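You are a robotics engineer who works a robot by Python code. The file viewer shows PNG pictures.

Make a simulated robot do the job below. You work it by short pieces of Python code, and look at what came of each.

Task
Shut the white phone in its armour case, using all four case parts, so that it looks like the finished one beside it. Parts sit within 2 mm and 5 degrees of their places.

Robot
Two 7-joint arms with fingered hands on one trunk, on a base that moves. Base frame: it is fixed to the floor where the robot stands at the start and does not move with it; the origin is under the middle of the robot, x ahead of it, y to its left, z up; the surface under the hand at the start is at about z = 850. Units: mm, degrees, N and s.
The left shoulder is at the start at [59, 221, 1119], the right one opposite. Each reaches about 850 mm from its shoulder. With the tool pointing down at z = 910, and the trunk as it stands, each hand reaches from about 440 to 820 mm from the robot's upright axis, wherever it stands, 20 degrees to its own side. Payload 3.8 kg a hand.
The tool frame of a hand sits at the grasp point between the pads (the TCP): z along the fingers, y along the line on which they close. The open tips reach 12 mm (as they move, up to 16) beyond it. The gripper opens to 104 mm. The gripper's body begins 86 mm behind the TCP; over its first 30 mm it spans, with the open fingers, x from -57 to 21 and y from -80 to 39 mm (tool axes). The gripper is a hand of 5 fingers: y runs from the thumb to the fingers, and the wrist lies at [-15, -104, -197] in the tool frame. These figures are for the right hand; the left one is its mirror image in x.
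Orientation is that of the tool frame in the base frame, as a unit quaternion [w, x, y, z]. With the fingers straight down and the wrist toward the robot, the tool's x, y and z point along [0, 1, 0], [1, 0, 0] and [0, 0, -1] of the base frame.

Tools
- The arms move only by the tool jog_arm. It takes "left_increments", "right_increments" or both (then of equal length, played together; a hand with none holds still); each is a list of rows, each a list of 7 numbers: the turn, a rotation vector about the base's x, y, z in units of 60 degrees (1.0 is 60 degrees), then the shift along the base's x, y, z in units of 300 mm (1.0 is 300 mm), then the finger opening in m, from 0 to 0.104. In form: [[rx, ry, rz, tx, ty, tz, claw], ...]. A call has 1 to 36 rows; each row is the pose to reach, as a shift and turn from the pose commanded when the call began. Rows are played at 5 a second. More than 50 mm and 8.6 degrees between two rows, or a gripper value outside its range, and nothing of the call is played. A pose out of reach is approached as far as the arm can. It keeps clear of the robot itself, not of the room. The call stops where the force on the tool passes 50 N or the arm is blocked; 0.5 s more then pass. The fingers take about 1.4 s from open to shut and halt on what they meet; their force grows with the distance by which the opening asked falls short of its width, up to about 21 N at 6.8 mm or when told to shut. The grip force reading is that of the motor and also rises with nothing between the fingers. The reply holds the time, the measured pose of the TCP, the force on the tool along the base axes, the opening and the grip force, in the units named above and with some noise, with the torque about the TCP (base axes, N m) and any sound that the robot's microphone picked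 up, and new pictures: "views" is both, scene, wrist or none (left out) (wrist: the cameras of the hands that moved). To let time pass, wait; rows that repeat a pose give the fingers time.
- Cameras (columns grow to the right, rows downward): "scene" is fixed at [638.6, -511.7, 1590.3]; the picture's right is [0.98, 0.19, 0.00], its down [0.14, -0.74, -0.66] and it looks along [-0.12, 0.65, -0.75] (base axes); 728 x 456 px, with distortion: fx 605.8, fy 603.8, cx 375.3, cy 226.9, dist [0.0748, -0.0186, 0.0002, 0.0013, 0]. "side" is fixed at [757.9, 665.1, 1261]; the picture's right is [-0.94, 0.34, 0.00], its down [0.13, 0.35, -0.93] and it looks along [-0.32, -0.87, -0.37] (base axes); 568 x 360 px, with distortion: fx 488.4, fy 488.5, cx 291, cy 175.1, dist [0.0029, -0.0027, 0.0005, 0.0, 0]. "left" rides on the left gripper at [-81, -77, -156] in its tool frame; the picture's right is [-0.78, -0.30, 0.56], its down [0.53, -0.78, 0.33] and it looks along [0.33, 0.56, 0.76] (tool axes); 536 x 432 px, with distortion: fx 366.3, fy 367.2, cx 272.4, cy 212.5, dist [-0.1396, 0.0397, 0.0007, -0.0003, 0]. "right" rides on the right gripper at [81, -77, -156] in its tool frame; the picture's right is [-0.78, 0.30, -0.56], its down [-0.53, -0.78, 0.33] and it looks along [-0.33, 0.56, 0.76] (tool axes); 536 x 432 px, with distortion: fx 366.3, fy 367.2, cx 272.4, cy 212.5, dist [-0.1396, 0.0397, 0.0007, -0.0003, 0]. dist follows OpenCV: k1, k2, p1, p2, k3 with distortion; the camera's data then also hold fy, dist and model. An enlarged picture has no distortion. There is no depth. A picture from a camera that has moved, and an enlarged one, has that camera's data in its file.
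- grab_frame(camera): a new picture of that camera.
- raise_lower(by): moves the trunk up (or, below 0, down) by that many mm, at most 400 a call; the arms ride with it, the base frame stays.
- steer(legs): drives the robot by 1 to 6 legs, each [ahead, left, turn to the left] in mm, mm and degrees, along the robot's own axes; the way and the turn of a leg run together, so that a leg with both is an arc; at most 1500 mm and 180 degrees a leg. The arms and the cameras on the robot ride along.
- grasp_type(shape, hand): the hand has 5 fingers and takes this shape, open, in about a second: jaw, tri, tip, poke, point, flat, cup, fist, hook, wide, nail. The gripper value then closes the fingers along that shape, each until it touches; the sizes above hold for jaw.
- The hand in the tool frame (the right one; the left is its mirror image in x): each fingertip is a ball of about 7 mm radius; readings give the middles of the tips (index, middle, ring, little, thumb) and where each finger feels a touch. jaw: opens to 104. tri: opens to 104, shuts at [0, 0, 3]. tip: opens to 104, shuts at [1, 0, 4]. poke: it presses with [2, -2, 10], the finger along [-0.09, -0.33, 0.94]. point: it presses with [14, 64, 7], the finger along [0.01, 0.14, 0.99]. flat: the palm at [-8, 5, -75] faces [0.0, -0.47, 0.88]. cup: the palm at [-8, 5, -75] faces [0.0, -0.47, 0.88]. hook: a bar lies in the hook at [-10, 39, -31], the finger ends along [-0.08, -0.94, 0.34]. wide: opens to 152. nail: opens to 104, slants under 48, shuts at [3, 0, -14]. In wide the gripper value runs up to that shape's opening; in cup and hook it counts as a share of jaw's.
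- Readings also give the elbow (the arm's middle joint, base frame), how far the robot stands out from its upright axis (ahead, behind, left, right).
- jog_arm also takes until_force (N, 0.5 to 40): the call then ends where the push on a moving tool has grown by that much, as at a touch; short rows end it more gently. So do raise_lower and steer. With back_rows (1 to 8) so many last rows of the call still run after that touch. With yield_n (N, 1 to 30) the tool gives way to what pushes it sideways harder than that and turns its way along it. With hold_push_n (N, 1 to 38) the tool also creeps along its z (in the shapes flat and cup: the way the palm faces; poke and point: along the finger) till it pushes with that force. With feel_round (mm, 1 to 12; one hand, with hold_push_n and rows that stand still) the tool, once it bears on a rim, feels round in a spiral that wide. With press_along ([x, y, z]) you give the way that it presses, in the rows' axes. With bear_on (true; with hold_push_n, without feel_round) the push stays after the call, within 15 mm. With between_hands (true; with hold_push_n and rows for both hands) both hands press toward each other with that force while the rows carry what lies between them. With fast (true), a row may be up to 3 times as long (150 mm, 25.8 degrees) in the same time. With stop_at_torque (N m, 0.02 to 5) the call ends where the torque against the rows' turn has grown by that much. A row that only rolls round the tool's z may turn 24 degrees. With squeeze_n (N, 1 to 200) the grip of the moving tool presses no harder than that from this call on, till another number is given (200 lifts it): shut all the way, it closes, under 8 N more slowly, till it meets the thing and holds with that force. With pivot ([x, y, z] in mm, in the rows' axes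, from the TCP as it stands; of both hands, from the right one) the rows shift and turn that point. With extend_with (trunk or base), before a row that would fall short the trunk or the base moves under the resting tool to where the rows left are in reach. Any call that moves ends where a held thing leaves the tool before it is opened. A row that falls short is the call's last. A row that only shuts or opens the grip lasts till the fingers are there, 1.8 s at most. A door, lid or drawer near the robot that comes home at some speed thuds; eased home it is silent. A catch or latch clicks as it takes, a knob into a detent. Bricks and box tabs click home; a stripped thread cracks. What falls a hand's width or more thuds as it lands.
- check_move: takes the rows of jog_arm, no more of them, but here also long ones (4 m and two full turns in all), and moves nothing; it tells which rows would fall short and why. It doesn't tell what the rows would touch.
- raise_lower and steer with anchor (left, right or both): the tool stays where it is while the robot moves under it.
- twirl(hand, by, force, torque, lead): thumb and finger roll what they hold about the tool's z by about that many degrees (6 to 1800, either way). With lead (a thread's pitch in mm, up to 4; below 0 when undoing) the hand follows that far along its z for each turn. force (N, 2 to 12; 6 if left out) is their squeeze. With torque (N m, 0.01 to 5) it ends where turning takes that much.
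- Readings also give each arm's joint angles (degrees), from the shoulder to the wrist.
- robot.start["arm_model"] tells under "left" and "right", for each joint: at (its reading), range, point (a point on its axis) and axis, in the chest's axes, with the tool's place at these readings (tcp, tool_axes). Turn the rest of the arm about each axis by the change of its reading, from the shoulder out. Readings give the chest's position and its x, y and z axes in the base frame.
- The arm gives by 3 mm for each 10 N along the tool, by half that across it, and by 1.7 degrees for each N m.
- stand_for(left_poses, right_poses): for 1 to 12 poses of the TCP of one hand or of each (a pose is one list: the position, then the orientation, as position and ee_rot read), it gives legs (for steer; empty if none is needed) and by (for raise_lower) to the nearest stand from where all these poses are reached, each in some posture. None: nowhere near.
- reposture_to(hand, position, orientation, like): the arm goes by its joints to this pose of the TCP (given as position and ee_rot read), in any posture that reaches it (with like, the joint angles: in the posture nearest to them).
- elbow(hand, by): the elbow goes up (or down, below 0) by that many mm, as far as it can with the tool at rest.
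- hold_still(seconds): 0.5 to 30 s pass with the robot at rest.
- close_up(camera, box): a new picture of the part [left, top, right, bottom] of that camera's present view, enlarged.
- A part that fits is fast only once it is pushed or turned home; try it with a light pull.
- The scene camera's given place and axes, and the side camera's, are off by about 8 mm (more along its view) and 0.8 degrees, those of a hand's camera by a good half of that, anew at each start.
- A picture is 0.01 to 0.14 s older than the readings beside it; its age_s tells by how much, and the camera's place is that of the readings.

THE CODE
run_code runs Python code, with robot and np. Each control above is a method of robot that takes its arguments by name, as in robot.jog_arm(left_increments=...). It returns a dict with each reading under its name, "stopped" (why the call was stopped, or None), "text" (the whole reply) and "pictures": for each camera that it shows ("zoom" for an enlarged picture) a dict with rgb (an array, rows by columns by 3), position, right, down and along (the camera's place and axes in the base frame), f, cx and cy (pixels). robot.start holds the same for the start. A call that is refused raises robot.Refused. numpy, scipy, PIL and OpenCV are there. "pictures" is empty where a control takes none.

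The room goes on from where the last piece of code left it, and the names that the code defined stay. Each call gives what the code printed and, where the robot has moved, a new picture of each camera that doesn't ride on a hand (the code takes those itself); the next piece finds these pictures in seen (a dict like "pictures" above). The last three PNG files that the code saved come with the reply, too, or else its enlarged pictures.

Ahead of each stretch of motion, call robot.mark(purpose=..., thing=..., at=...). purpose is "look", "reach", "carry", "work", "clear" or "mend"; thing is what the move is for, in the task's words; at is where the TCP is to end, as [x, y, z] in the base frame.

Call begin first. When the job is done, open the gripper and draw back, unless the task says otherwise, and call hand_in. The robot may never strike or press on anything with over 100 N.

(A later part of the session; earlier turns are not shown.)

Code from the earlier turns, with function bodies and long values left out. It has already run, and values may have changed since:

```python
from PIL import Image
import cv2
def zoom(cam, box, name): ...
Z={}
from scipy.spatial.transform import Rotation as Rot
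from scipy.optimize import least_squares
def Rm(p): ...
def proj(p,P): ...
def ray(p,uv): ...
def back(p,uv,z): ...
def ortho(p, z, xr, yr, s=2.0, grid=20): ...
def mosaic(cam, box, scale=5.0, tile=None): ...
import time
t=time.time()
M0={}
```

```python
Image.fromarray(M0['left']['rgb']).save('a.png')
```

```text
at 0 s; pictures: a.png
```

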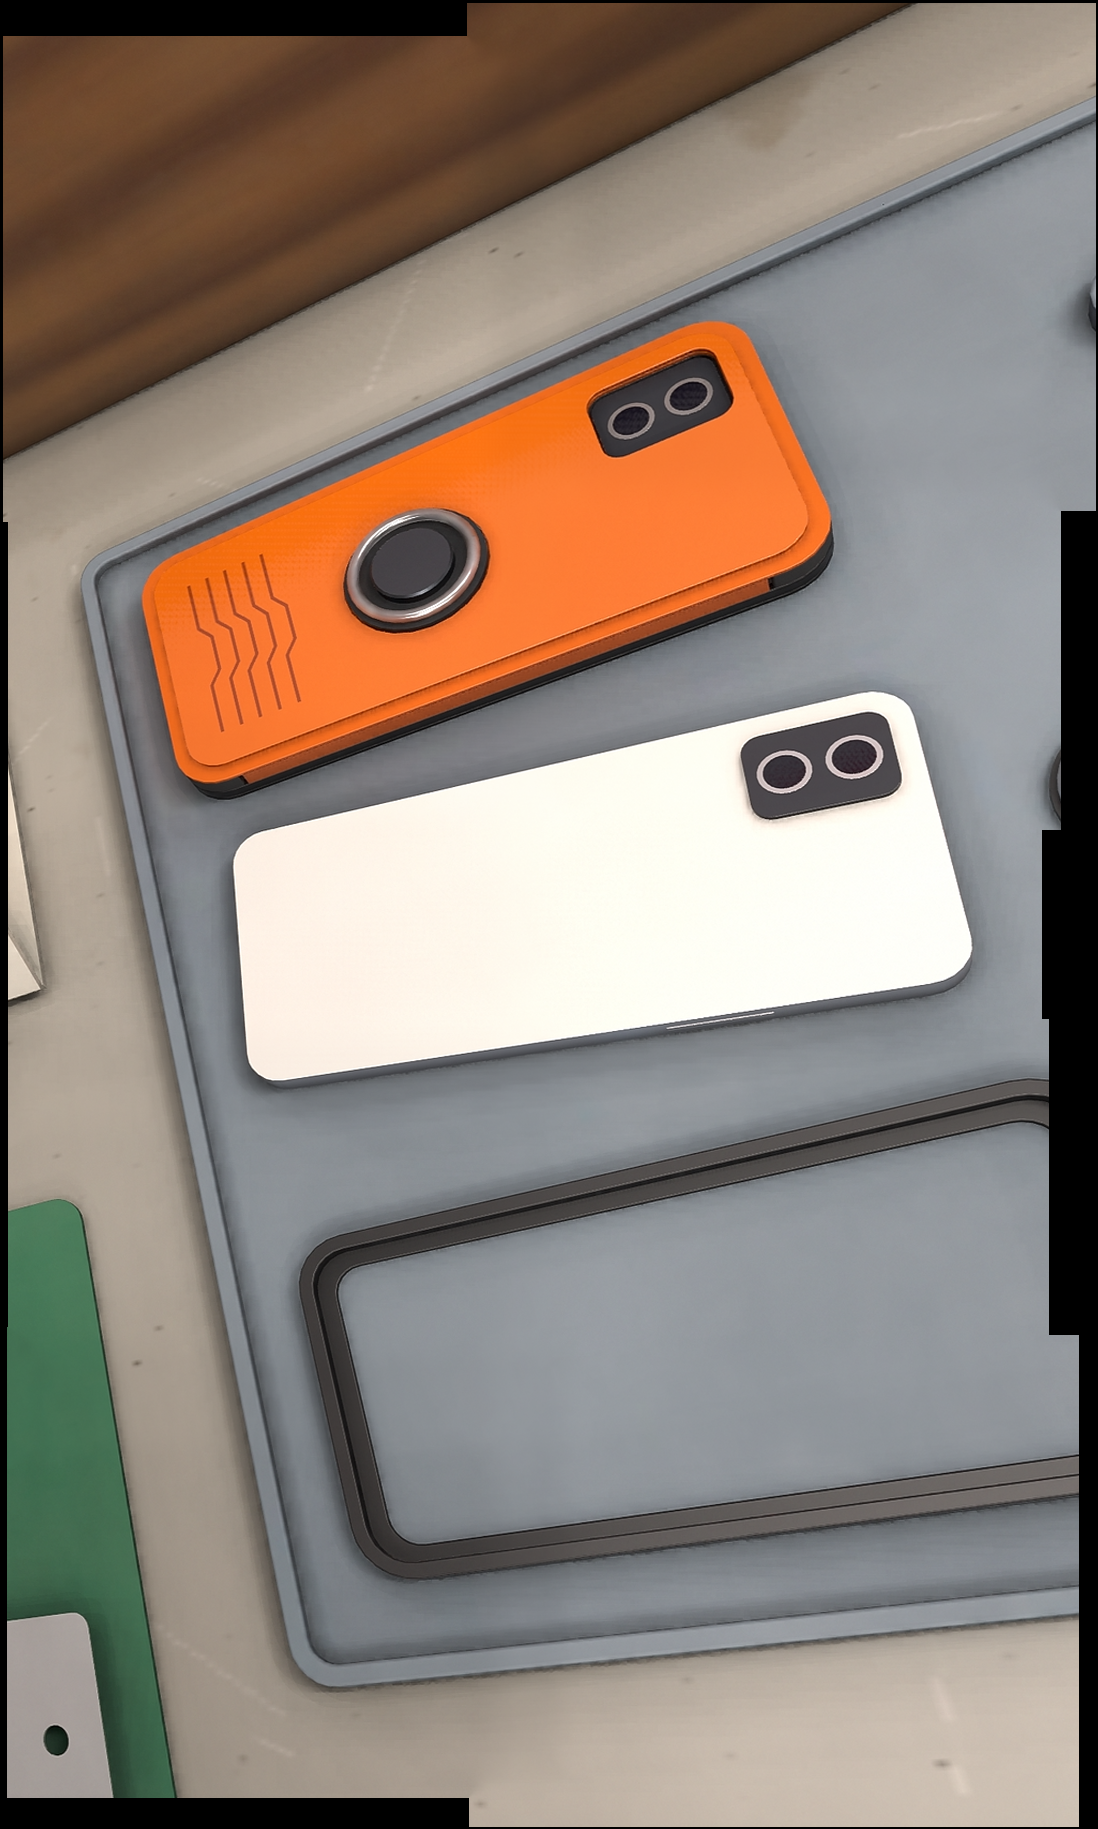

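```python
obs={
'scene':dict(pA=(1092,622),pB=(1069.5,655.5),fA=(1471.5,762.5),fB=(1457,802),hub=(925,763),fhub=(1467,559),puck=(1278,1055),s1m=(513,627),s1p=(677,696),s5m=(476,686),s5p=(642,757),f1m=(1438,396),f1p=(1609,456),f5m=(1417,448),f5p=(1591,511),rec=(494,828)),
'side':dict(pA=(662,427.5),pB=(676.5,402),fA=(250.5,438),fB=(264,412),hub=(777,326),fhub=(262,540),puck=(411,266),s1p=(1016,292),s1m=(1190,289),s5p=(1017,259),s5m=(1186,254),f5m=(335,642),f1m=(311,700),rec=(1098.5,203)),
'left':dict(pA=(784,772),pB=(853.5,757.5),fA=(631,420.5),fB=(688,397),fhub=(411,561),f1p=(189,586),f1m=(222,731),f5p=(262,555),f5m=(299.5,701)),
'right':dict(pA=(402,424),pB=(438,470.5),fA=(738.5,284),fB=(773,323),hub=(505,680),fhub=(528,103),puck=(945,610),s1p=(273,861),s5p=(351,939),s5m=(111,1082),f5m=(333,17),f5p=(452,5),rec=(371,1143))}
def adj(p,d):
    q=dict(p); R=Rot.from_rotvec(np.radians(d[3:6])).as_matrix()
    q['position']=np.array(p['position'])+d[:3]
    B=Rm(p); u,s,vt=np.linalg.svd(B); B=u@vt
    q['right'],q['down'],q['along']=(B@R.T)
    return q
names=sorted({k for o in obs.values() for k in o}); cams=list(obs)
P0=np.array([back(M0['scene'],obs['scene'][n],862)[0] for n in names])
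sig={'scene':(5,0.5),'side':(5,0.5),'left':(3,0.3),'right':(3,0.3)}
def res(x):
    D=x[:24].reshape(4,6); P=x[24:].reshape(-1,3); r=[]
    for c,d in zip(cams,D):
        q=adj(M0[c],d)
        for n,uv in obs[c].items(): r+=list((proj(q,P[names.index(n)])-uv)/1.0)
        r+=list(d[:3]/sig[c][0])+list(d[3:]/sig[c][1])
    z=lambda n:P[names.index(n)][2]
    for g in (['s1m','s1p','s5m','s5p','rec'],['f1m','f1p','f5m','f5p'],['pA','pB'],['fA','fB']):
        r+=[(z(n)-z(g[0]))/0.05 for n in g[1:]]
    return np.array(r)
s=least_squares(res,np.r_[np.zeros(24),P0.ravel()])
print(np.round(s.x[:24].reshape(4,6),2)); print('rms',np.sqrt(np.mean(s.fun**2)), np.abs(s.fun).max())
PT=dict(zip(names,s.x[24:].reshape(-1,3)))
for n in names: print(n,np.round(PT[n],1))
D0=dict(zip(cams,s.x[:24].reshape(4,6)))
C0={c:adj(M0[c],D0[c]) for c in cams}
cov=np.linalg.inv(s.jac.T@s.jac); print(np.round(np.sqrt(np.diag(cov))[24:].reshape(-1,3),1)[:3])
```

```text
[[ 8.19  4.    4.25 -0.48  0.3  -0.09]
 [-3.65 -3.28 -3.92 -0.72 -0.31  0.24]
 [ 5.87 -1.17  6.88 -1.    0.06 -0.02]
 [-7.51  0.91 -7.    0.04 -2.07 -0.15]]
rms 3.3843796047149852 23.06489201791851
f1m [778.  102.1 873.9]
f1p [827.9  87.9 873.9]
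f5m [772.7  80.2 874. ]
f5p [818.8  68.2 873.8]
fA [788.9 -27.  873.6]
fB [785.  -40.2 873.6]
fhub [786.6  36.7 880.4]
hub [639.8 -50.6 866.5]
pA [682.    2.2 871. ]
pB [676.4 -10.4 871. ]
puck [ 739.9 -122.7  869.5]
rec [525.6 -91.6 867.9]
s1m [517.6 -26.7 867.9]
s1p [568.4 -42.2 868. ]
s5m [511.7 -48.5 868. ]
s5p [562.  -63.3 868. ]
[[2.6 2.4 3.1]
 [2.8 2.4 3.1]
 [2.5 2.4 3.1]]
at 0 s; pictures: none, as the robot has not moved
```

```python
del obs['right']['f5p']
s=least_squares(res,np.r_[np.zeros(24),P0.ravel()],loss='soft_l1')
print(np.round(s.x[:24].reshape(4,6),2)); print('rms',np.sqrt(np.mean(s.fun**2)), np.abs(s.fun).max())
PT=dict(zip(names,s.x[24:].reshape(-1,3)))
for n in names: print(n,np.round(PT[n],1))
D0=dict(zip(cams,s.x[:24].reshape(4,6)))
C0={c:adj(M0[c],D0[c]) for c in cams}
for c in cams:
    print(c,{n:np.round(proj(C0[c],PT[n])-uv,1).tolist() for n,uv in obs[c].items()})
```

```text
[[ 0.27 -0.25  0.14 -0.23  0.12 -0.38]
 [-0.55  0.88 -4.82 -0.17  0.49  0.25]
 [ 0.84 -1.72  0.28 -0.1  -0.18 -0.33]
 [-0.73  1.4   0.97 -0.16 -0.02  0.49]]
rms 0.617393069772412 2.522254399486428
f1m [776.3 106.8 865.7]
f1p [827.1  92.  865.7]
f5m [770.   85.1 865.7]
f5p [821.   70.1 865.7]
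fA [786.8 -23.  863.1]
fB [782.9 -36.3 863.1]
fhub [784.5  41.3 870.4]
hub [636.7 -47.4 857.8]
pA [679.    6.6 861.9]
pB [673.4  -6.1 861.9]
puck [ 737.6 -119.7  859.2]
rec [521.7 -89.8 860.4]
s1m [513.5 -23.9 860.4]
s1p [564.6 -39.2 860.4]
s5m [507.3 -45.8 860.4]
s5p [558.2 -60.7 860.4]
scene {'pA': [0.7, 0.0], 'pB': [0.1, -0.3], 'fA': [0.2, 0.2], 'fB': [0.3, -0.8], 'hub': [-0.1, 1.9], 'fhub': [1.5, 2.5], 'puck': [-0.5, -0.3], 's1m': [-0.2, -0.1], 's1p': [0.3, 0.9], 's5m': [0.1, 0.0], 's5p': [0.1, 0.2], 'f1m': [0.1, -0.5], 'f1p': [-0.1, 0.3], 'f5m': [-0.5, -0.5], 'f5p': [-0.8, -0.2], 'rec': [-0.8, -2.0]}
side {'pA': [1.5, 0.1], 'pB': [-0.2, -0.2], 'fA': [-0.1, 0.3], 'fB': [0.1, -0.0], 'hub': [0.3, -0.2], 'fhub': [1.0, -0.8], 'puck': [-0.5, 0.2], 's1p': [-0.2, 0.7], 's1m': [-0.2, 0.1], 's5p': [-0.5, -0.6], 's5m': [-0.6, 0.6], 'f5m': [-0.8, 0.1], 'f1m': [-0.1, 0.3], 'rec': [1.1, -1.0]}
left {'pA': [-0.1, 0.1], 'pB': [-0.2, -0.2], 'fA': [0.3, 0.5], 'fB': [0.4, -0.3], 'fhub': [-1.0, 1.2], 'f1p': [-0.2, 0.1], 'f1m': [0.7, -0.1], 'f5p': [-0.4, -1.4], 'f5m': [0.3, -0.0]}
right {'pA': [0.4, -0.1], 'pB': [-0.2, 0.7], 'fA': [0.1, -0.1], 'fB': [-0.1, -0.0], 'hub': [-0.3, -0.9], 'fhub': [0.1, -0.1], 'puck': [0.3, 0.1], 's1p': [-0.5, 0.3], 's5p': [-0.5, 0.1], 's5m': [-0.2, 0.4], 'f5m': [-0.1, 0.2], 'rec': [1.6, -1.0]}
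at 0 s; pictures: none, as the robot has not moved
```

```python
from scipy.ndimage import map_coordinates, gaussian_filter
def rrect(L,W,r,step=2.0,inset=0):
    """samples: (side, t) -> kept as parametric so that sizes can vary"""
    S=[]
    for side,n in ((0,int((W-2*r)/step)),(1,int((L-2*r)/step)),(2,int((W-2*r)/step)),(3,int((L-2*r)/step))):
        for t in np.linspace(-1,1,max(n,2)): S.append((side,t,0))
        for t in np.linspace(0,1,7)[1:-1]: S.append((side,t,1))
    return np.array(S)
def rr_pts(S,L,W,r):
    side=S[:,0].astype(int); t=S[:,1]; c=S[:,2]>0
    a,b=L/2-r,W/2-r
    ang=side*np.pi/2+np.where(c,t*np.pi/2,0)
    N=np.c_[np.cos(ang),np.sin(ang)]
    cx=np.where(c,np.array([a,-a,-a,a])[side],np.choose(side,[a+0*t,-a*t,-a+0*t,a*t]))
    cy=np.where(c,np.array([b,b,-b,-b])[side],np.choose(side,[b*t,b+0*t,-b*t,-b+0*t]))
    return np.c_[cx,cy]+r*N,N
def place(P2,x,y,yaw,z):
    c,s=np.cos(np.radians(yaw)),np.sin(np.radians(yaw))
    return np.c_[x+c*P2[:,0]-s*P2[:,1],y+s*P2[:,0]+c*P2[:,1],np.full(len(P2),z)]
def portho(p,x,y,yaw,z,L=180,W=105,s=6):
    us=np.arange(-L/2,L/2,1/s); vs=np.arange(W/2,-W/2,-1/s)
    U,V=np.meshgrid(us,vs)
    P=place(np.c_[U.ravel(),V.ravel()],x,y,yaw,z)
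    uv=proj(p,P).reshape(U.shape+(2,)).astype(np.float32)
    return cv2.remap(np.ascontiguousarray(p['rgb']),uv[...,0],uv[...,1],cv2.INTER_CUBIC)
def gam(im,g=0.55): return (255*(im/255.)**g).astype(np.uint8)
def ticks(im,L,W,s):
    im=im.copy()
    for u in range(-int(L/2)//10*10,int(L/2)+1,10):
        c=int(round((u+L/2)*s)); cv2.line(im,(c,0),(c,8),(255,255,0),1); cv2.putText(im,str(u),(c-10,20),0,0.4,(255,255,0),1)
    for v in range(-int(W/2)//10*10,int(W/2)+1,10):
        r=int(round((W/2-v)*s)); cv2.line(im,(0,r),(8,r),(255,255,0),1); cv2.putText(im,str(v),(10,r+4),0,0.4,(255,255,0),1)
    return im
ims=[ticks(gam(portho(C0[c],574,94,-106.7,857,180,100,5)),180,100,5) for c in ('scene','side','left')]
ims+=[ticks(gam(portho(C0[c],680,66,-113.8,860.5,180,100,5),1.0),180,100,5) for c in ('scene','side','left')]
Image.fromarray(np.hstack([np.vstack(ims[:3]),np.vstack(ims[3:])])).save('a.png')
```

```text
at 0 s; pictures: a.png
```

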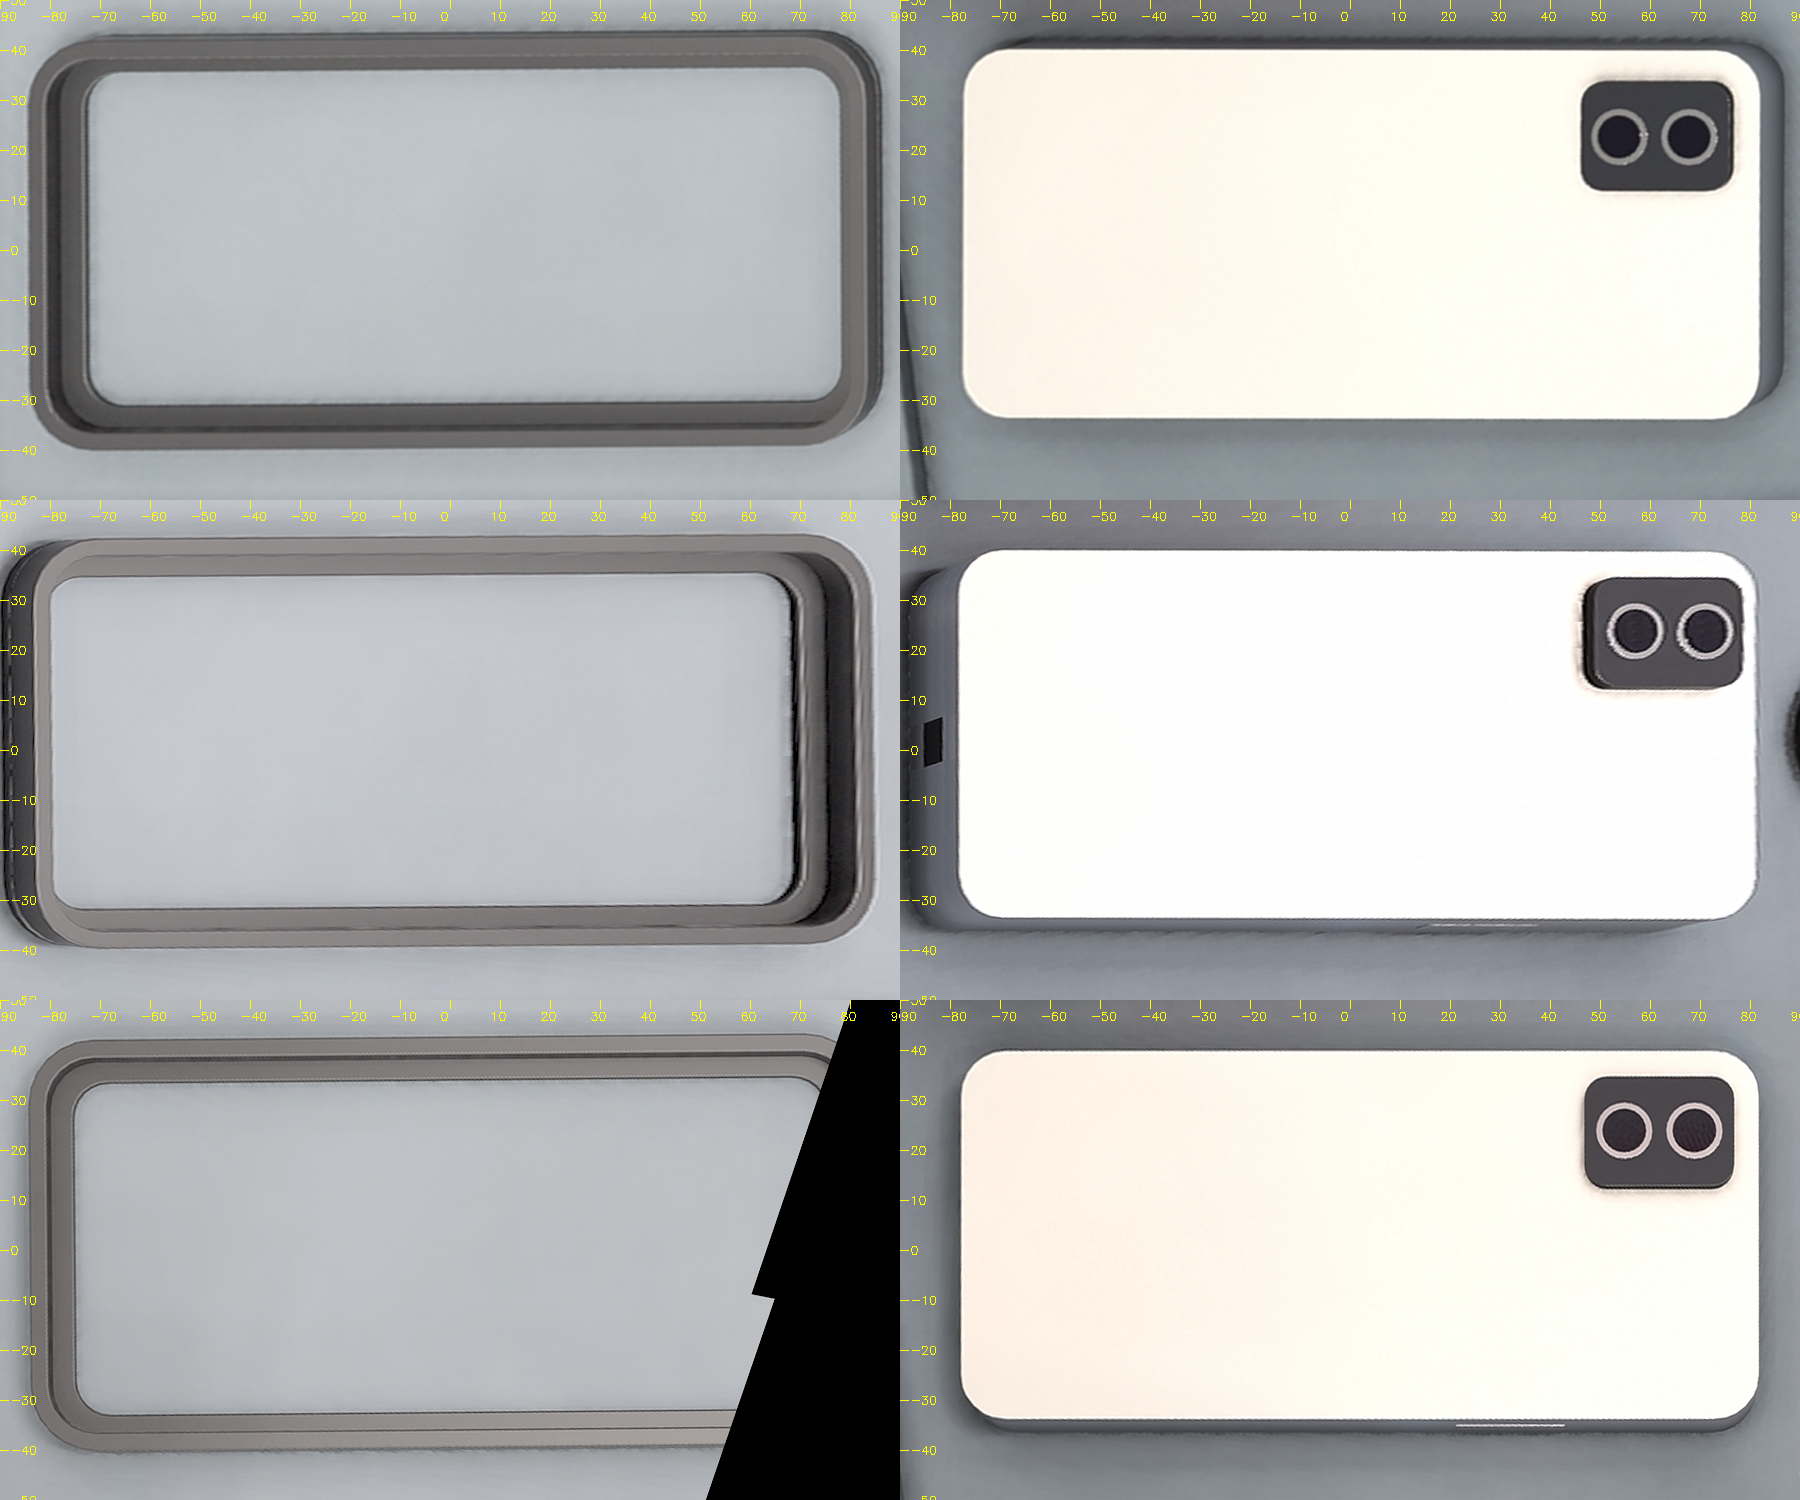

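```python
ims=[ticks(gam(portho(C0[c],648,-149,163.5,857.5,180,100,5)),180,100,5) for c in ('scene','side','right')]
ims+=[ticks(gam(portho(C0[c],519.5,-97,-106.3,859.2,180,100,5),1.0),180,100,5) for c in ('scene','side','right')]
Image.fromarray(np.hstack([np.vstack(ims[:3]),np.vstack(ims[3:])])).save('a.png')
```

```text
at 0 s; pictures: a.png
```

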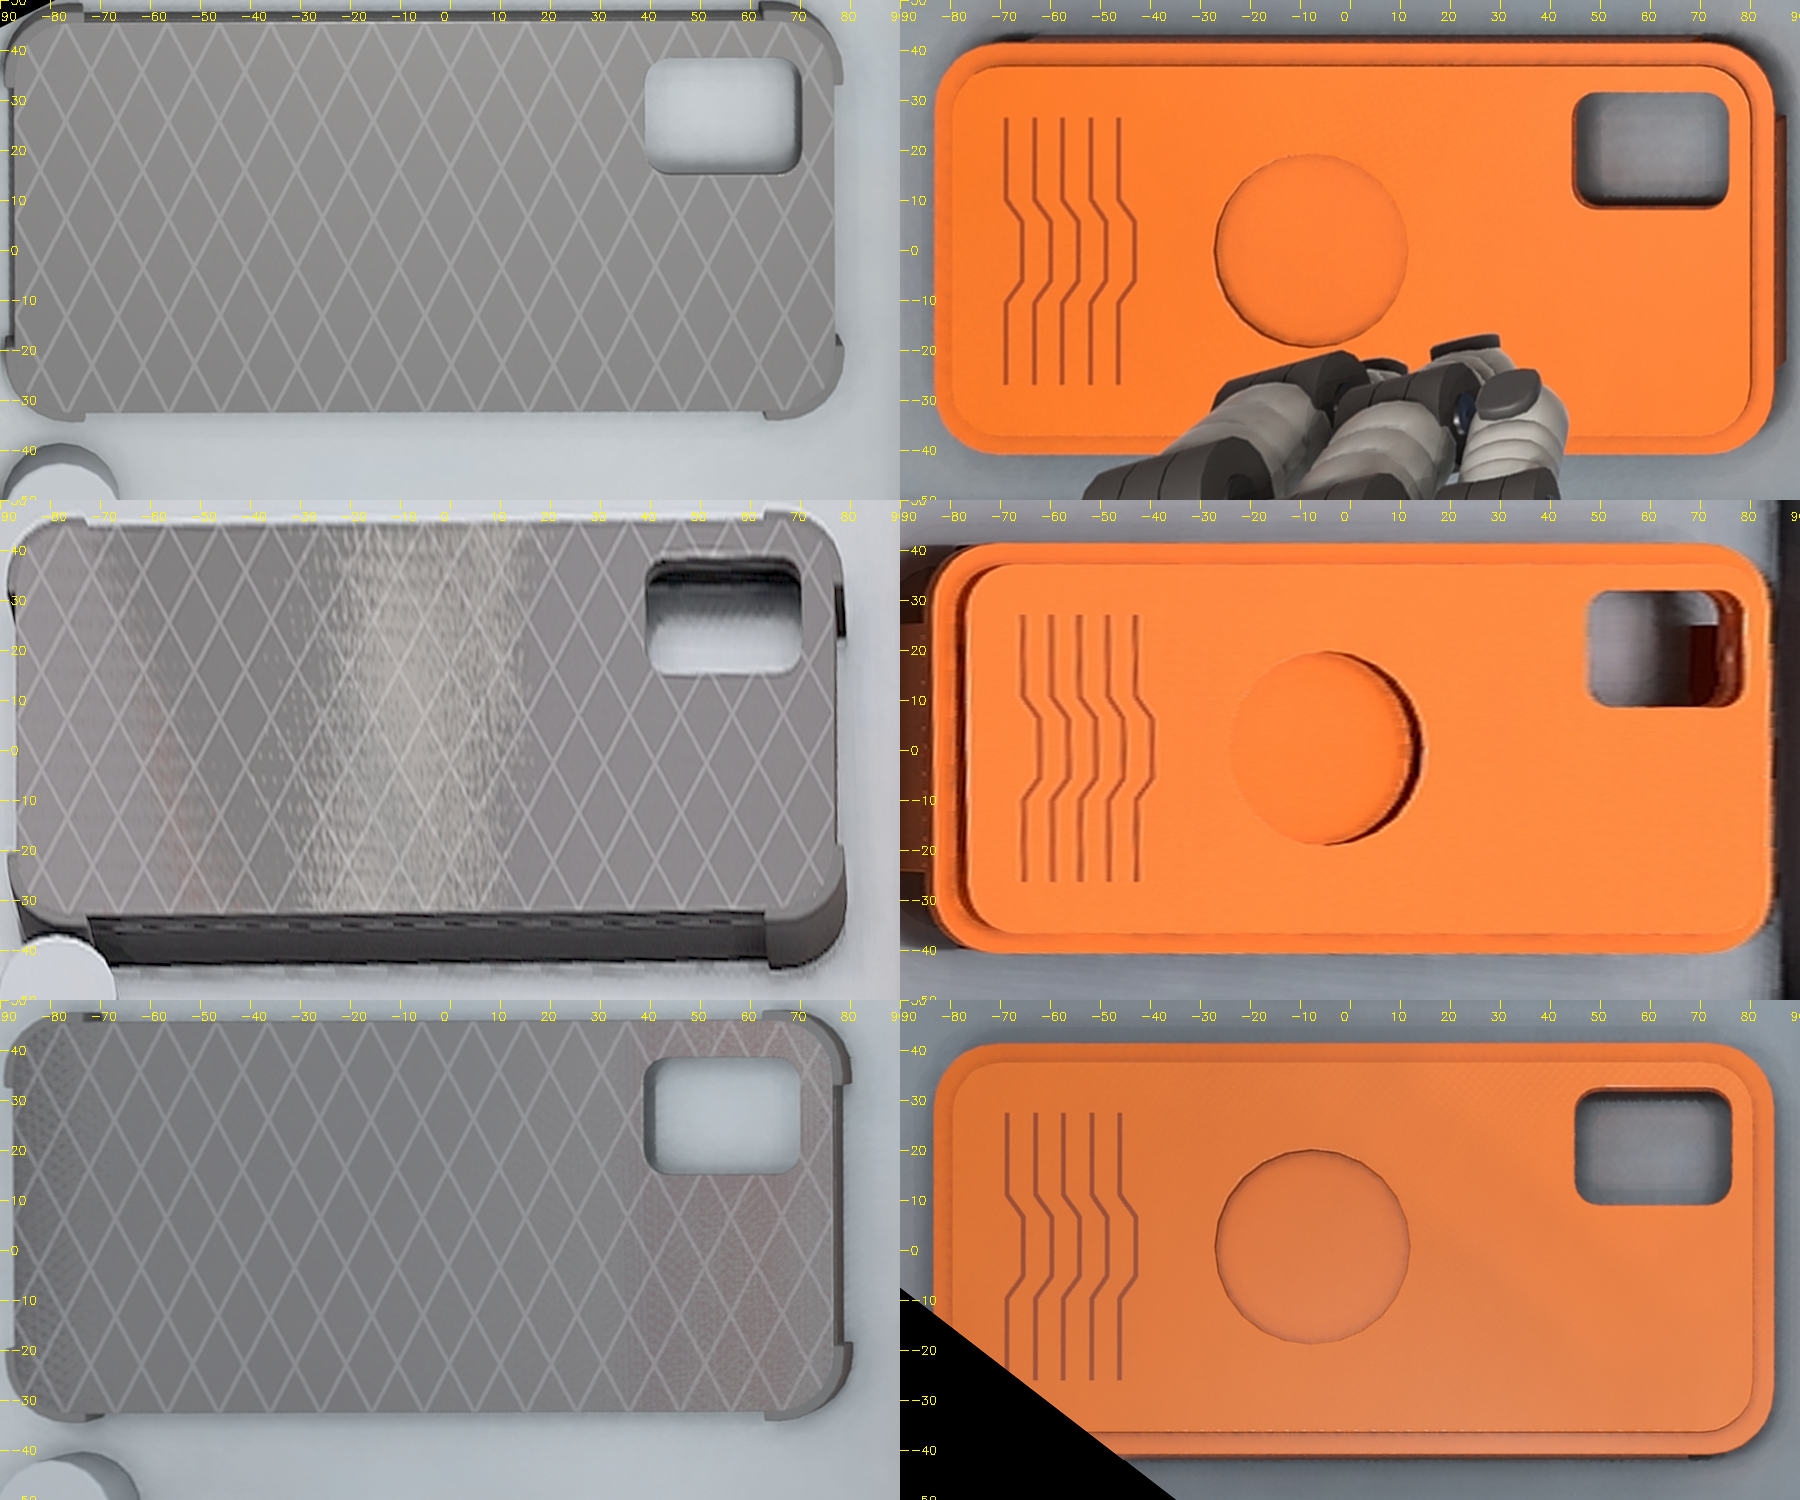

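```python
def prep(p):
    if '_f' not in p:
        g=(p['rgb']/255.)**0.6
        p['_f']=[gaussian_filter(g[...,k],0.8) for k in range(3)]
        p['_ok']=cv2.erode((p['rgb'].sum(2)>0).astype(np.uint8),np.ones((7,7)))
    return p
def edges(p,P,Pn,rng,thr=0.012):
    """P: 3d pts, Pn: 3d pts 1mm along normal. returns edge px, normal, valid"""
    prep(p); uv=proj(p,P); 
    n3=Pn-P; tang=np.cross([0,0,1],n3)
    t=proj(p,P+tang)-uv; t/=np.linalg.norm(t,axis=1)[:,None]
    n=np.c_[t[:,1],-t[:,0]]; sc=((proj(p,Pn)-uv)*n).sum(1); n*=np.sign(sc)[:,None]; sc=np.abs(sc)
    ss=np.arange(-rng,rng+.01,0.25)
    prof=0
    for k in (-1.5,0,1.5):
        X=uv[:,None,:]+ss[None,:,None]*n[:,None,:]+k*t[:,None,:]
        prof=prof+np.stack([map_coordinates(f,[X[...,1],X[...,0]],order=1) for f in p['_f']],-1)/3
    g=np.linalg.norm(np.gradient(prof,0.25,axis=1),axis=2)
    i=g.argmax(1); ok=(i>0)&(i<len(ss)-1)&(g.max(1)>thr)
    H,W=p['_ok'].shape
    ok&=(uv[:,0]>rng)&(uv[:,0]<W-rng-1)&(uv[:,1]>rng)&(uv[:,1]<H-rng-1)
    ok&=p['_ok'][np.clip(uv[:,1].astype(int),0,H-1),np.clip(uv[:,0].astype(int),0,W-1)]>0
    return uv+ss[i][:,None]*n,n,ok
def fit_rr(views,x0,free,rngs=(8,4,2.5),facing=None,sel=None,verbose=True):
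    """x0=[x,y,yaw,z,L,W,r]"""
    x=np.array(x0,float); S=rrect(*x[4:7])
    if sel is not None: S=S[sel(S)]
    def pts(x):
        Q,N=rr_pts(S,*x[4:7]); return place(Q,*x[:4]),place(Q+N,*x[:4])
    for rng in rngs:
        P,Pn=pts(x); E=[]
        for p in views:
            e,n,ok=edges(p,P,Pn,rng)
            if facing is not None:
                f=((np.array(p['position'])-P)*(Pn-P)).sum(1); ok&=(f*facing>0)
            E.append((p,e,n,ok))
        def r(v):
            y=x.copy(); y[free]=v; P,_=pts(y)
            return np.concatenate([((proj(p,P[ok])-e[ok])*n[ok]).sum(1) for p,e,n,ok in E])
        s=least_squares(r,x[free],loss='cauchy',f_scale=0.7); x[free]=s.x
    if verbose: print(np.round(x,2),'n',len(s.fun),'med',round(np.median(np.abs(s.fun)),2))
    return x
def off(x,y,yaw,du,dv): return place(np.array([[du,dv]]),x,y,yaw,0)[0,:2]
V=[C0[c] for c in cams]; ALL=list(range(7))
ph=fit_rr(V,[*off(680,66,-113.8,2,3.2),-113.8,860.4,159.5,73.7,9],ALL)
fr=fit_rr(V,[*off(574,94,-106.7,0.4,2),-106.25,857.5,168,82,13],ALL,facing=-1)
fri=fit_rr(V,[*fr[:4],161,75.2,9.5],ALL,rngs=(4,2.5,2))
frl=fit_rr(V,[*fr[:3],853.8,151.5,66,6],ALL,rngs=(6,4,2.5),facing=1)
ru=fit_rr(V,[*off(648,-149,163.5,-5,6.7),163.5,857.5,164,78,11],ALL,sel=lambda S:(S[:,2]==0)&(np.abs(S[:,1])<0.85),rngs=(5,3,2))
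sh=fit_rr(V,[*off(519.5,-97,-106.3,0.7,0.3),-106.3,859.2,168,82,13],ALL,facing=-1)
sht=fit_rr(V,[*sh[:3],860.4,160,74,10],ALL,rngs=(4,2.5,2))
fin=fit_rr(V,[782.1,33.2,-106.3,864.5,168,82,13],ALL,facing=-1)
phb=fit_rr(V,[*ph[:3],852.4,*ph[4:]],[3],facing=1,rngs=(4,3,2))
```

```text
[ 682.21   63.01 -113.87  860.2   159.57   73.69    9.09] n 782 med 0.25
[ 575.68   93.51 -106.29  857.29  168.31   82.12   13.25] n 416 med 0.26
[ 575.46   93.66 -106.21  857.49  160.69   75.07    9.76] n 603 med 0.48
[ 575.4    93.09 -106.24  852.88  149.56   66.79    6.69] n 215 med 0.24
[ 651.05 -156.92  163.89  857.5   164.08   78.38   47.83] n 398 med 0.33
[ 519.71  -97.75 -106.28  859.05  168.17   82.24   13.18] n 394 med 0.25
[ 519.64  -97.74 -106.28  860.57  159.35   73.54    9.91] n 591 med 0.24
[ 782.49   33.44 -106.26  864.11  168.02   82.3    13.33] n 455 med 0.24
[ 682.21   63.01 -113.87  852.17  159.57   73.69    9.09] n 263 med 0.42
at 0 s; pictures: none, as the robot has not moved
```

```python
ru[6]=11
def Rt(psi):
    c,s=np.cos(np.radians(psi)),np.sin(np.radians(psi))
    return np.array([[-s,c,0],[c,s,0],[0,0,-1.]]).T
def q2R(q): return Rot.from_quat([q[1],q[2],q[3],q[0]]).as_matrix()
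def R2q(R): q=Rot.from_matrix(R).as_quat(); return [q[3],q[0],q[1],q[2]]
cmd={'left':[np.array(robot.start['left_position']),Rt(0),0.104],'right':[np.array(robot.start['right_position']),Rt(0),0.104]}
def row(h,p,R,g):
    rv=np.degrees(Rot.from_matrix(R@cmd[h][1].T).as_rotvec())/60
    return [*map(float,rv),*map(float,(np.array(p)-cmd[h][0])/300),float(g)]
def chk(h,poses):
    r=robot.check_move(**{h+'_increments':[row(h,p,Rt(a),0.09) for p,a in poses]}); return r['text']
print(chk('left',[((682,63,910),-23.9),((682,63,864),-23.9),((682,63,890),-23.9),((575,93,890),-16.3),((575,93,866),-16.3),((575,93,920),-16.3),((651,-157,910),-106.1),((651,-157,864),-106.1)]))
print(chk('left',[((520,-98,910),-16.3),((520,-98,864),-16.3),((637,-47,900),-16.3),((637,-47,860),-16.3)]))
print(chk('right',[((520,-98,910),-16.3),((520,-98,864),-16.3),((520,-98,900),-16.3),((575,93,890),-16.3),((575,93,870),-16.3),((637,-47,900),-16.3),((637,-47,860),-16.3)]))
print(chk('right',[((651,-157,910),-53),((651,-157,910),-106.1),((651,-157,864),-106.1)]))
print(chk('right',[((651,-157,910),73.9),((651,-157,864),73.9),((575,93,890),163.7)]))
P=lambda p,a:[*map(float,p),*map(float,R2q(Rt(a)))]
print(robot.stand_for(left_poses=[P((682,63,864),-23.9),P((575,93,866),-16.3),P((651,-157,864),-106.1),P((651,-157,910),-106.1),P((520,-98,864),-16.3),P((637,-47,860),-16.3)]))
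```

```text
left hand would fall short: row 7, 8 (row 7: the arm is stretched; short by 57.0 mm and 19.0 degrees; no clear posture reaches the last pose from here; it does with the base 100.0 mm ahead and 0.0 to the left and the trunk moved by -150.0; with extend_with the robot looks for a place from which the rows are in reach)
left fingertips at the last pose, as now bent (base frame): [[628.0, -212.0, 861.0], [644.0, -217.0, 860.0], [660.0, -223.0, 864.0], [676.0, -224.0, 883.0], [666.0, -101.0, 862.0]]
every row is in reach
left fingertips at the last pose, as now bent (base frame): [[690.0, -70.0, 857.0], [696.0, -54.0, 856.0], [702.0, -38.0, 860.0], [703.0, -22.0, 879.0], [580.0, -31.0, 858.0]]
every row is in reach
right fingertips at the last pose, as now bent (base frame): [[693.0, -57.0, 858.0], [690.0, -74.0, 857.0], [685.0, -90.0, 861.0], [679.0, -104.0, 880.0], [579.0, -30.0, 859.0]]
right hand would fall short: row 3 (row 3: the arm is stretched; short by 35.0 mm and 2.0 degrees; the last pose is in reach with the trunk moved by -150.0 mm; with extend_with the robot looks for a place from which the rows are in reach)
right fingertips at the last pose, as now bent (base frame): [[640.0, -214.0, 862.0], [623.0, -211.0, 861.0], [607.0, -206.0, 865.0], [593.0, -200.0, 884.0], [666.0, -100.0, 863.0]]
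right hand would fall short: row 1, 2, 3 (row 1: joint 7 at its end (1 is at the shoulder); short by 131.0 mm and 38.0 degrees; no clear posture reaches the last pose from here; it does with the base 100.0 mm ahead and 0.0 to the left and the trunk moved by -150.0; it does with the tool turned by [14.0, -26.0, 0.0] degrees about the base axes; with extend_with the robot looks for a place from which the rows are in reach)
right fingertips at the last pose, as now bent (base frame): [[517.0, 104.0, 888.0], [520.0, 120.0, 887.0], [525.0, 136.0, 891.0], [531.0, 150.0, 910.0], [631.0, 76.0, 889.0]]
{'stopped': None, 'text': 'legs: [[75.0, -75.0, 0.0], [0.0, 0.0, -15.0]]\nby: -100.0', 'legs': [[75.0, -75.0, 0.0], [0.0, 0.0, -15.0]], 'by': -100.0, 'pictures': {}}
at 0 s; pictures: scene, side
```

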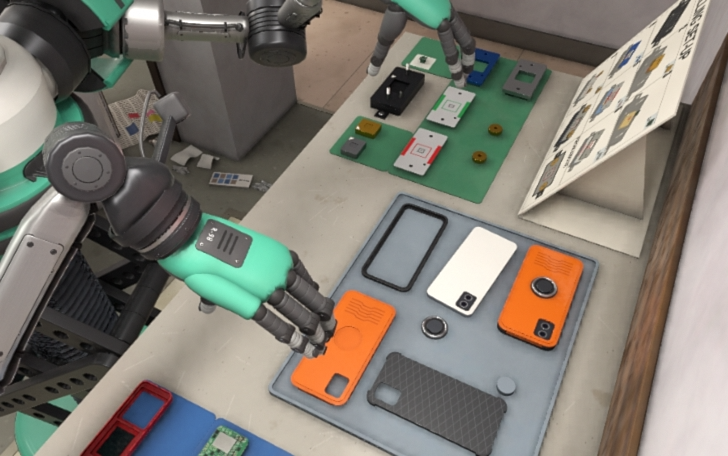

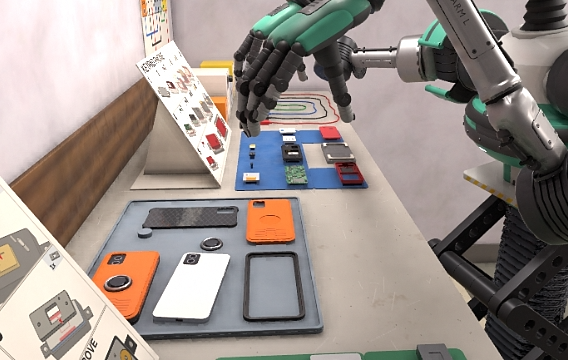

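```python
RP=[P((682,63,862),-23.9),P((682,63,900),-23.9),P((575,93,866),-16.3),P((651,-157,862),-106.1),P((651,-157,910),-106.1),P((520,-98,864),-16.3),P((637,-47,856),-16.3)]
print(robot.stand_for(right_poses=RP)['text'])
print(robot.stand_for(right_poses=RP[3:5])['text'])
print(robot.stand_for(right_poses=RP[:3])['text'])
print(chk('right',[((682,63,910),-23.9),((682,63,864),-23.9),((575,93,890),-16.3),((575,93,866),-16.3)]))
for z in (900,890,880): print(z,chk('right',[((651,-157,930),-53),((651,-157,930),-106.1),((651,-157,z),-106.1)]).split('\n')[0])
AM=robot.start['arm_model']
def fk(h,q):
    m=AM[h]; T=np.eye(4); pts=[]
    for i in range(7):
        a=np.array(m['axis'][i]); a=a/np.linalg.norm(a); p=np.array(m['point'][i])
        pts.append(T[:3,:3]@p+T[:3,3])
        R=Rot.from_rotvec(a*np.radians(q[i]-m['at'][i])).as_matrix()
        A=np.eye(4); A[:3,:3]=R; A[:3,3]=p-R@p; T=T@A
    return T[:3,:3]@np.array(m['tcp'])+T[:3,3], T[:3,:3]@np.array(m['tool_axes']).T, np.array(pts)
def ik(h,p,R,cp,cR,q0,w=0.02):
    pl=cR.T@(np.array(p)-cp); Rl=cR.T@R; rg=np.array(AM[h]['range'])
    def r(q):
        a,B,_=fk(h,q); return np.r_[a-pl,np.degrees(Rot.from_matrix(B@Rl.T).as_rotvec())*5,w*(q-q0)]
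    s=least_squares(r,np.clip(q0,rg[:,0]+.1,rg[:,1]-.1),bounds=(rg[:,0],rg[:,1]))
    return s.x,np.linalg.norm(s.fun[:3]),np.linalg.norm(s.fun[3:6])/5,(fk(h,s.x)[2]@cR.T+cp)
cp=np.array(robot.start['chest position']); cR=np.array(robot.start['chest axes']).T
for dz in (0,-100,-150):
    q=np.array(AM['right']['at'])
    for p,a in [((682,63,862),-23.9),((575,93,866),-16.3),((620,-50,910),-60),((651,-157,862),-106.1),((620,-50,910),-60),((520,-98,864),-16.3)]:
        q,e,ea,J=ik('right',p,Rt(a),cp+[0,0,dz],cR,q); print(dz,p,a,np.round(q),round(e,1),round(ea,1),'elbow',np.round(J[3]),'wrist',np.round(J[5]))
```

```text
legs: [[150.0, 0.0, 0.0]]
by: 0.0
legs: [[150.0, 0.0, 0.0]]
by: 0.0
legs: [[150.0, 0.0, 0.0]]
by: 0.0
every row is in reach
right fingertips at the last pose, as now bent (base frame): [[631.0, 83.0, 864.0], [628.0, 66.0, 863.0], [623.0, 50.0, 867.0], [617.0, 36.0, 886.0], [517.0, 110.0, 865.0]]
900 right hand would fall short: row 3 (row 3: the arm is stretched; short by 21.0 mm and 2.0 degrees; the last pose is in reach with the trunk moved by -50.0 mm; with extend_with the robot looks for a place from which the rows are in reach)
890 right hand would fall short: row 3 (row 3: the arm is stretched; short by 30.0 mm and 2.0 degrees; the last pose is in reach with the trunk moved by -50.0 mm; with extend_with the robot looks for a place from which the rows are in reach)
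880 right hand would fall short: row 3 (row 3: the arm is stretched; short by 41.0 mm and 2.0 degrees; the last pose is in reach with the trunk moved by -50.0 mm; with extend_with the robot looks for a place from which the rows are in reach)
0 (682, 63, 862) -23.9 [  87.  -14.  -72.   33. -149.   78. -107.] 0.0 0.0 elbow [ 330. -122. 1067.] wrist [ 580.   92. 1059.]
0 (575, 93, 866) -16.3 [  80.   -0.  -75.   74. -150.   95.  -98.] 0.0 0.0 elbow [ 336. -191. 1028.] wrist [ 471.  108. 1063.]
0 (620, -50, 910) -60 [  84.    4.  -67.   64. -151.  114.  -78.] 0.0 0.0 elbow [ 344. -214. 1052.] wrist [ 555.   33. 1107.]
0 (651, -157, 862) -106.1 [  92.  -10.  -63.   11. -150.  107.  -58.] 6.3 1.0 elbow [ 340. -143. 1092.] wrist [ 656.  -55. 1060.]
0 (620, -50, 910) -60 [  86.    5.  -70.   64. -147.  113.  -76.] 0.0 0.0 elbow [ 346. -217. 1061.] wrist [ 555.   33. 1107.]
0 (520, -98, 864) -16.3 [  76.   39.  -75.  114. -144.   94.  -96.] 0.0 0.0 elbow [ 286. -384. 1029.] wrist [ 416.  -83. 1061.]
-100 (682, 63, 862) -23.9 [  97.  -14.  -69.   35. -145.   86. -112.] 0.0 0.0 elbow [ 335. -124. 1014.] wrist [ 580.   92. 1059.]
-100 (575, 93, 866) -16.3 [  90.   -2.  -70.   75. -144.  102. -101.] 0.0 0.0 elbow [ 347. -185.  978.] wrist [ 471.  108. 1063.]
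-100 (620, -50, 910) -60 [ 103.    5.  -79.   61. -129.  115.  -76.] 0.0 0.0 elbow [ 351. -217. 1042.] wrist [ 555.   33. 1107.]
-100 (651, -157, 862) -106.1 [ 103.  -10.  -79.   11. -132.  114.  -62.] 5.4 0.8 elbow [ 341. -143. 1038.] wrist [ 657.  -54. 1059.]
-100 (620, -50, 910) -60 [ 103.    5.  -79.   61. -129.  115.  -76.] 0.0 0.0 elbow [ 351. -218. 1043.] wrist [ 555.   33. 1107.]
-100 (520, -98, 864) -16.3 [  96.   40.  -79.  115. -127.   98.  -95.] 0.0 0.0 elbow [ 300. -387. 1008.] wrist [ 416.  -83. 1061.]
-150 (682, 63, 862) -23.9 [ 103.  -16.  -67.   29. -142.   88. -115.] 0.1 0.0 elbow [ 330. -112.  994.] wrist [ 580.   92. 1059.]
-150 (575, 93, 866) -16.3 [  95.   -3.  -67.   72. -141.  105. -103.] 0.0 0.0 elbow [ 349. -179.  957.] wrist [ 471.  108. 1063.]
-150 (620, -50, 910) -60 [ 111.    3.  -82.   57. -122.  115.  -78.] 0.0 0.0 elbow [ 345. -209. 1031.] wrist [ 555.   33. 1107.]
-150 (651, -157, 862) -106.1 [ 110.  -10. -109.   11. -100.  115.  -63.] 8.7 1.3 elbow [ 338. -143. 1011.] wrist [ 652.  -55. 1059.]
-150 (620, -50, 910) -60 [ 122.    3. -102.   57. -101.  106.  -74.] 0.0 0.0 elbow [ 332. -208. 1075.] wrist [ 555.   33. 1107.]
-150 (520, -98, 864) -16.3 [ 124.   40. -100.  113. -108.   87.  -91.] 0.0 0.0 elbow [ 283. -385. 1064.] wrist [ 416.  -83. 1061.]
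at 0 s; pictures: scene, side
```

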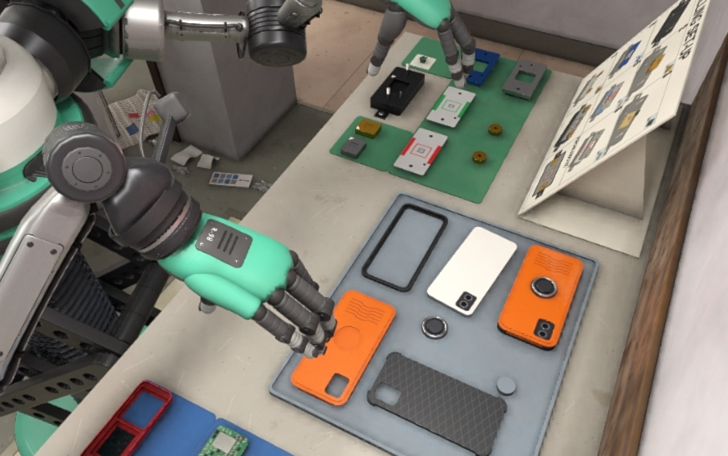

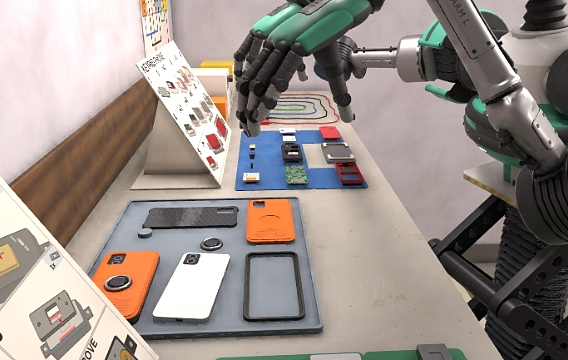

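```python
Z['s_low']=zoom('scene',[0,150,330,456],'a.png')
Z['d_low']=zoom('side',[340,100,568,360],'b.png')
sc=adj(robot.start['pictures']['scene'],D0['scene']); sd=adj(robot.start['pictures']['side'],D0['side'])
print(back(sc,[(245,216),(330,122),(160,310),(45,440)],848))
print(back(sd,[(430,245),(480,325),(385,172)],848))
```

```text
[[ 303.6691463   114.11115134  848.        ]
 [ 386.27538902  377.50590223  848.        ]
 [ 242.55762309  -84.05917482  848.        ]
 [ 184.50529293 -285.0584696   848.        ]]
[[ 288.01665856   64.9487758   848.        ]
 [ 349.4488827   263.22475656  848.        ]
 [ 184.90637913 -262.87270405  848.        ]]
at 0 s; pictures: a.png, b.png
```

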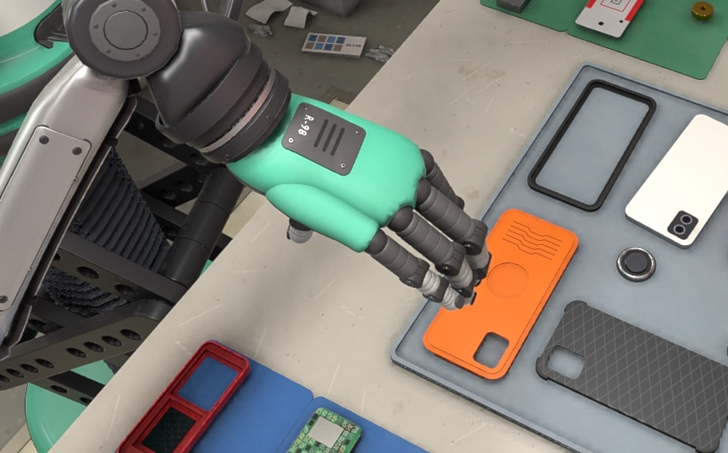

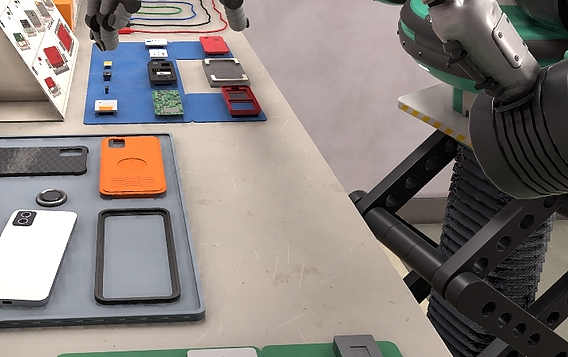

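```python
def tri(L):
    A=np.zeros((3,3)); b=np.zeros(3)
    for p,uv in L:
        d=ray(p,uv)[0]; d/=np.linalg.norm(d); M=np.eye(3)-np.outer(d,d); A+=M; b+=M@np.array(p['position'])
    X=np.linalg.solve(A,b); return X,[np.round(proj(p,X)-uv,1) for p,uv in L]
a=adj(Z['s_low'],D0['scene']); b=adj(Z['d_low'],D0['side'])
print(tri([(a,(168,300)),(b,(358,203))]))
print(tri([(a,(232,175)),(b,(460,295))]))
def ony(p,uv,y):
    d=ray(p,uv)[0]; o=np.array(p['position']); return o+d*(y-o[1])/d[1]
# platform front edge: parallel to y -> direction constraint
for y in (-80,-100,-120,-140): print(y,np.round(ony(b,(398,100),y)),np.round(ony(b,(358,203),y)),np.round(ony(b,(470,300),-y)))
Z['d_low2']=zoom('side',[430,130,568,330],'a.png')
```

```text
(array([ 144.58432836, -101.74636644,  726.16680579]), [array([0.5, 0.4]), array([ 0.4, -0.2])])
(array([119.20705034,  98.17155723, 686.88994862]), [array([-0.7, -0.6]), array([-0.7,  0.4])])
-80 [115. -80. 904.] [163. -80. 741.] [ 77.  80. 655.]
-100 [  98. -100.  895.] [ 147. -100.  727.] [100. 100. 676.]
-120 [  81. -120.  885.] [ 131. -120.  713.] [123. 120. 696.]
-140 [  64. -140.  876.] [ 115. -140.  699.] [147. 140. 717.]
at 0 s; pictures: a.png
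```

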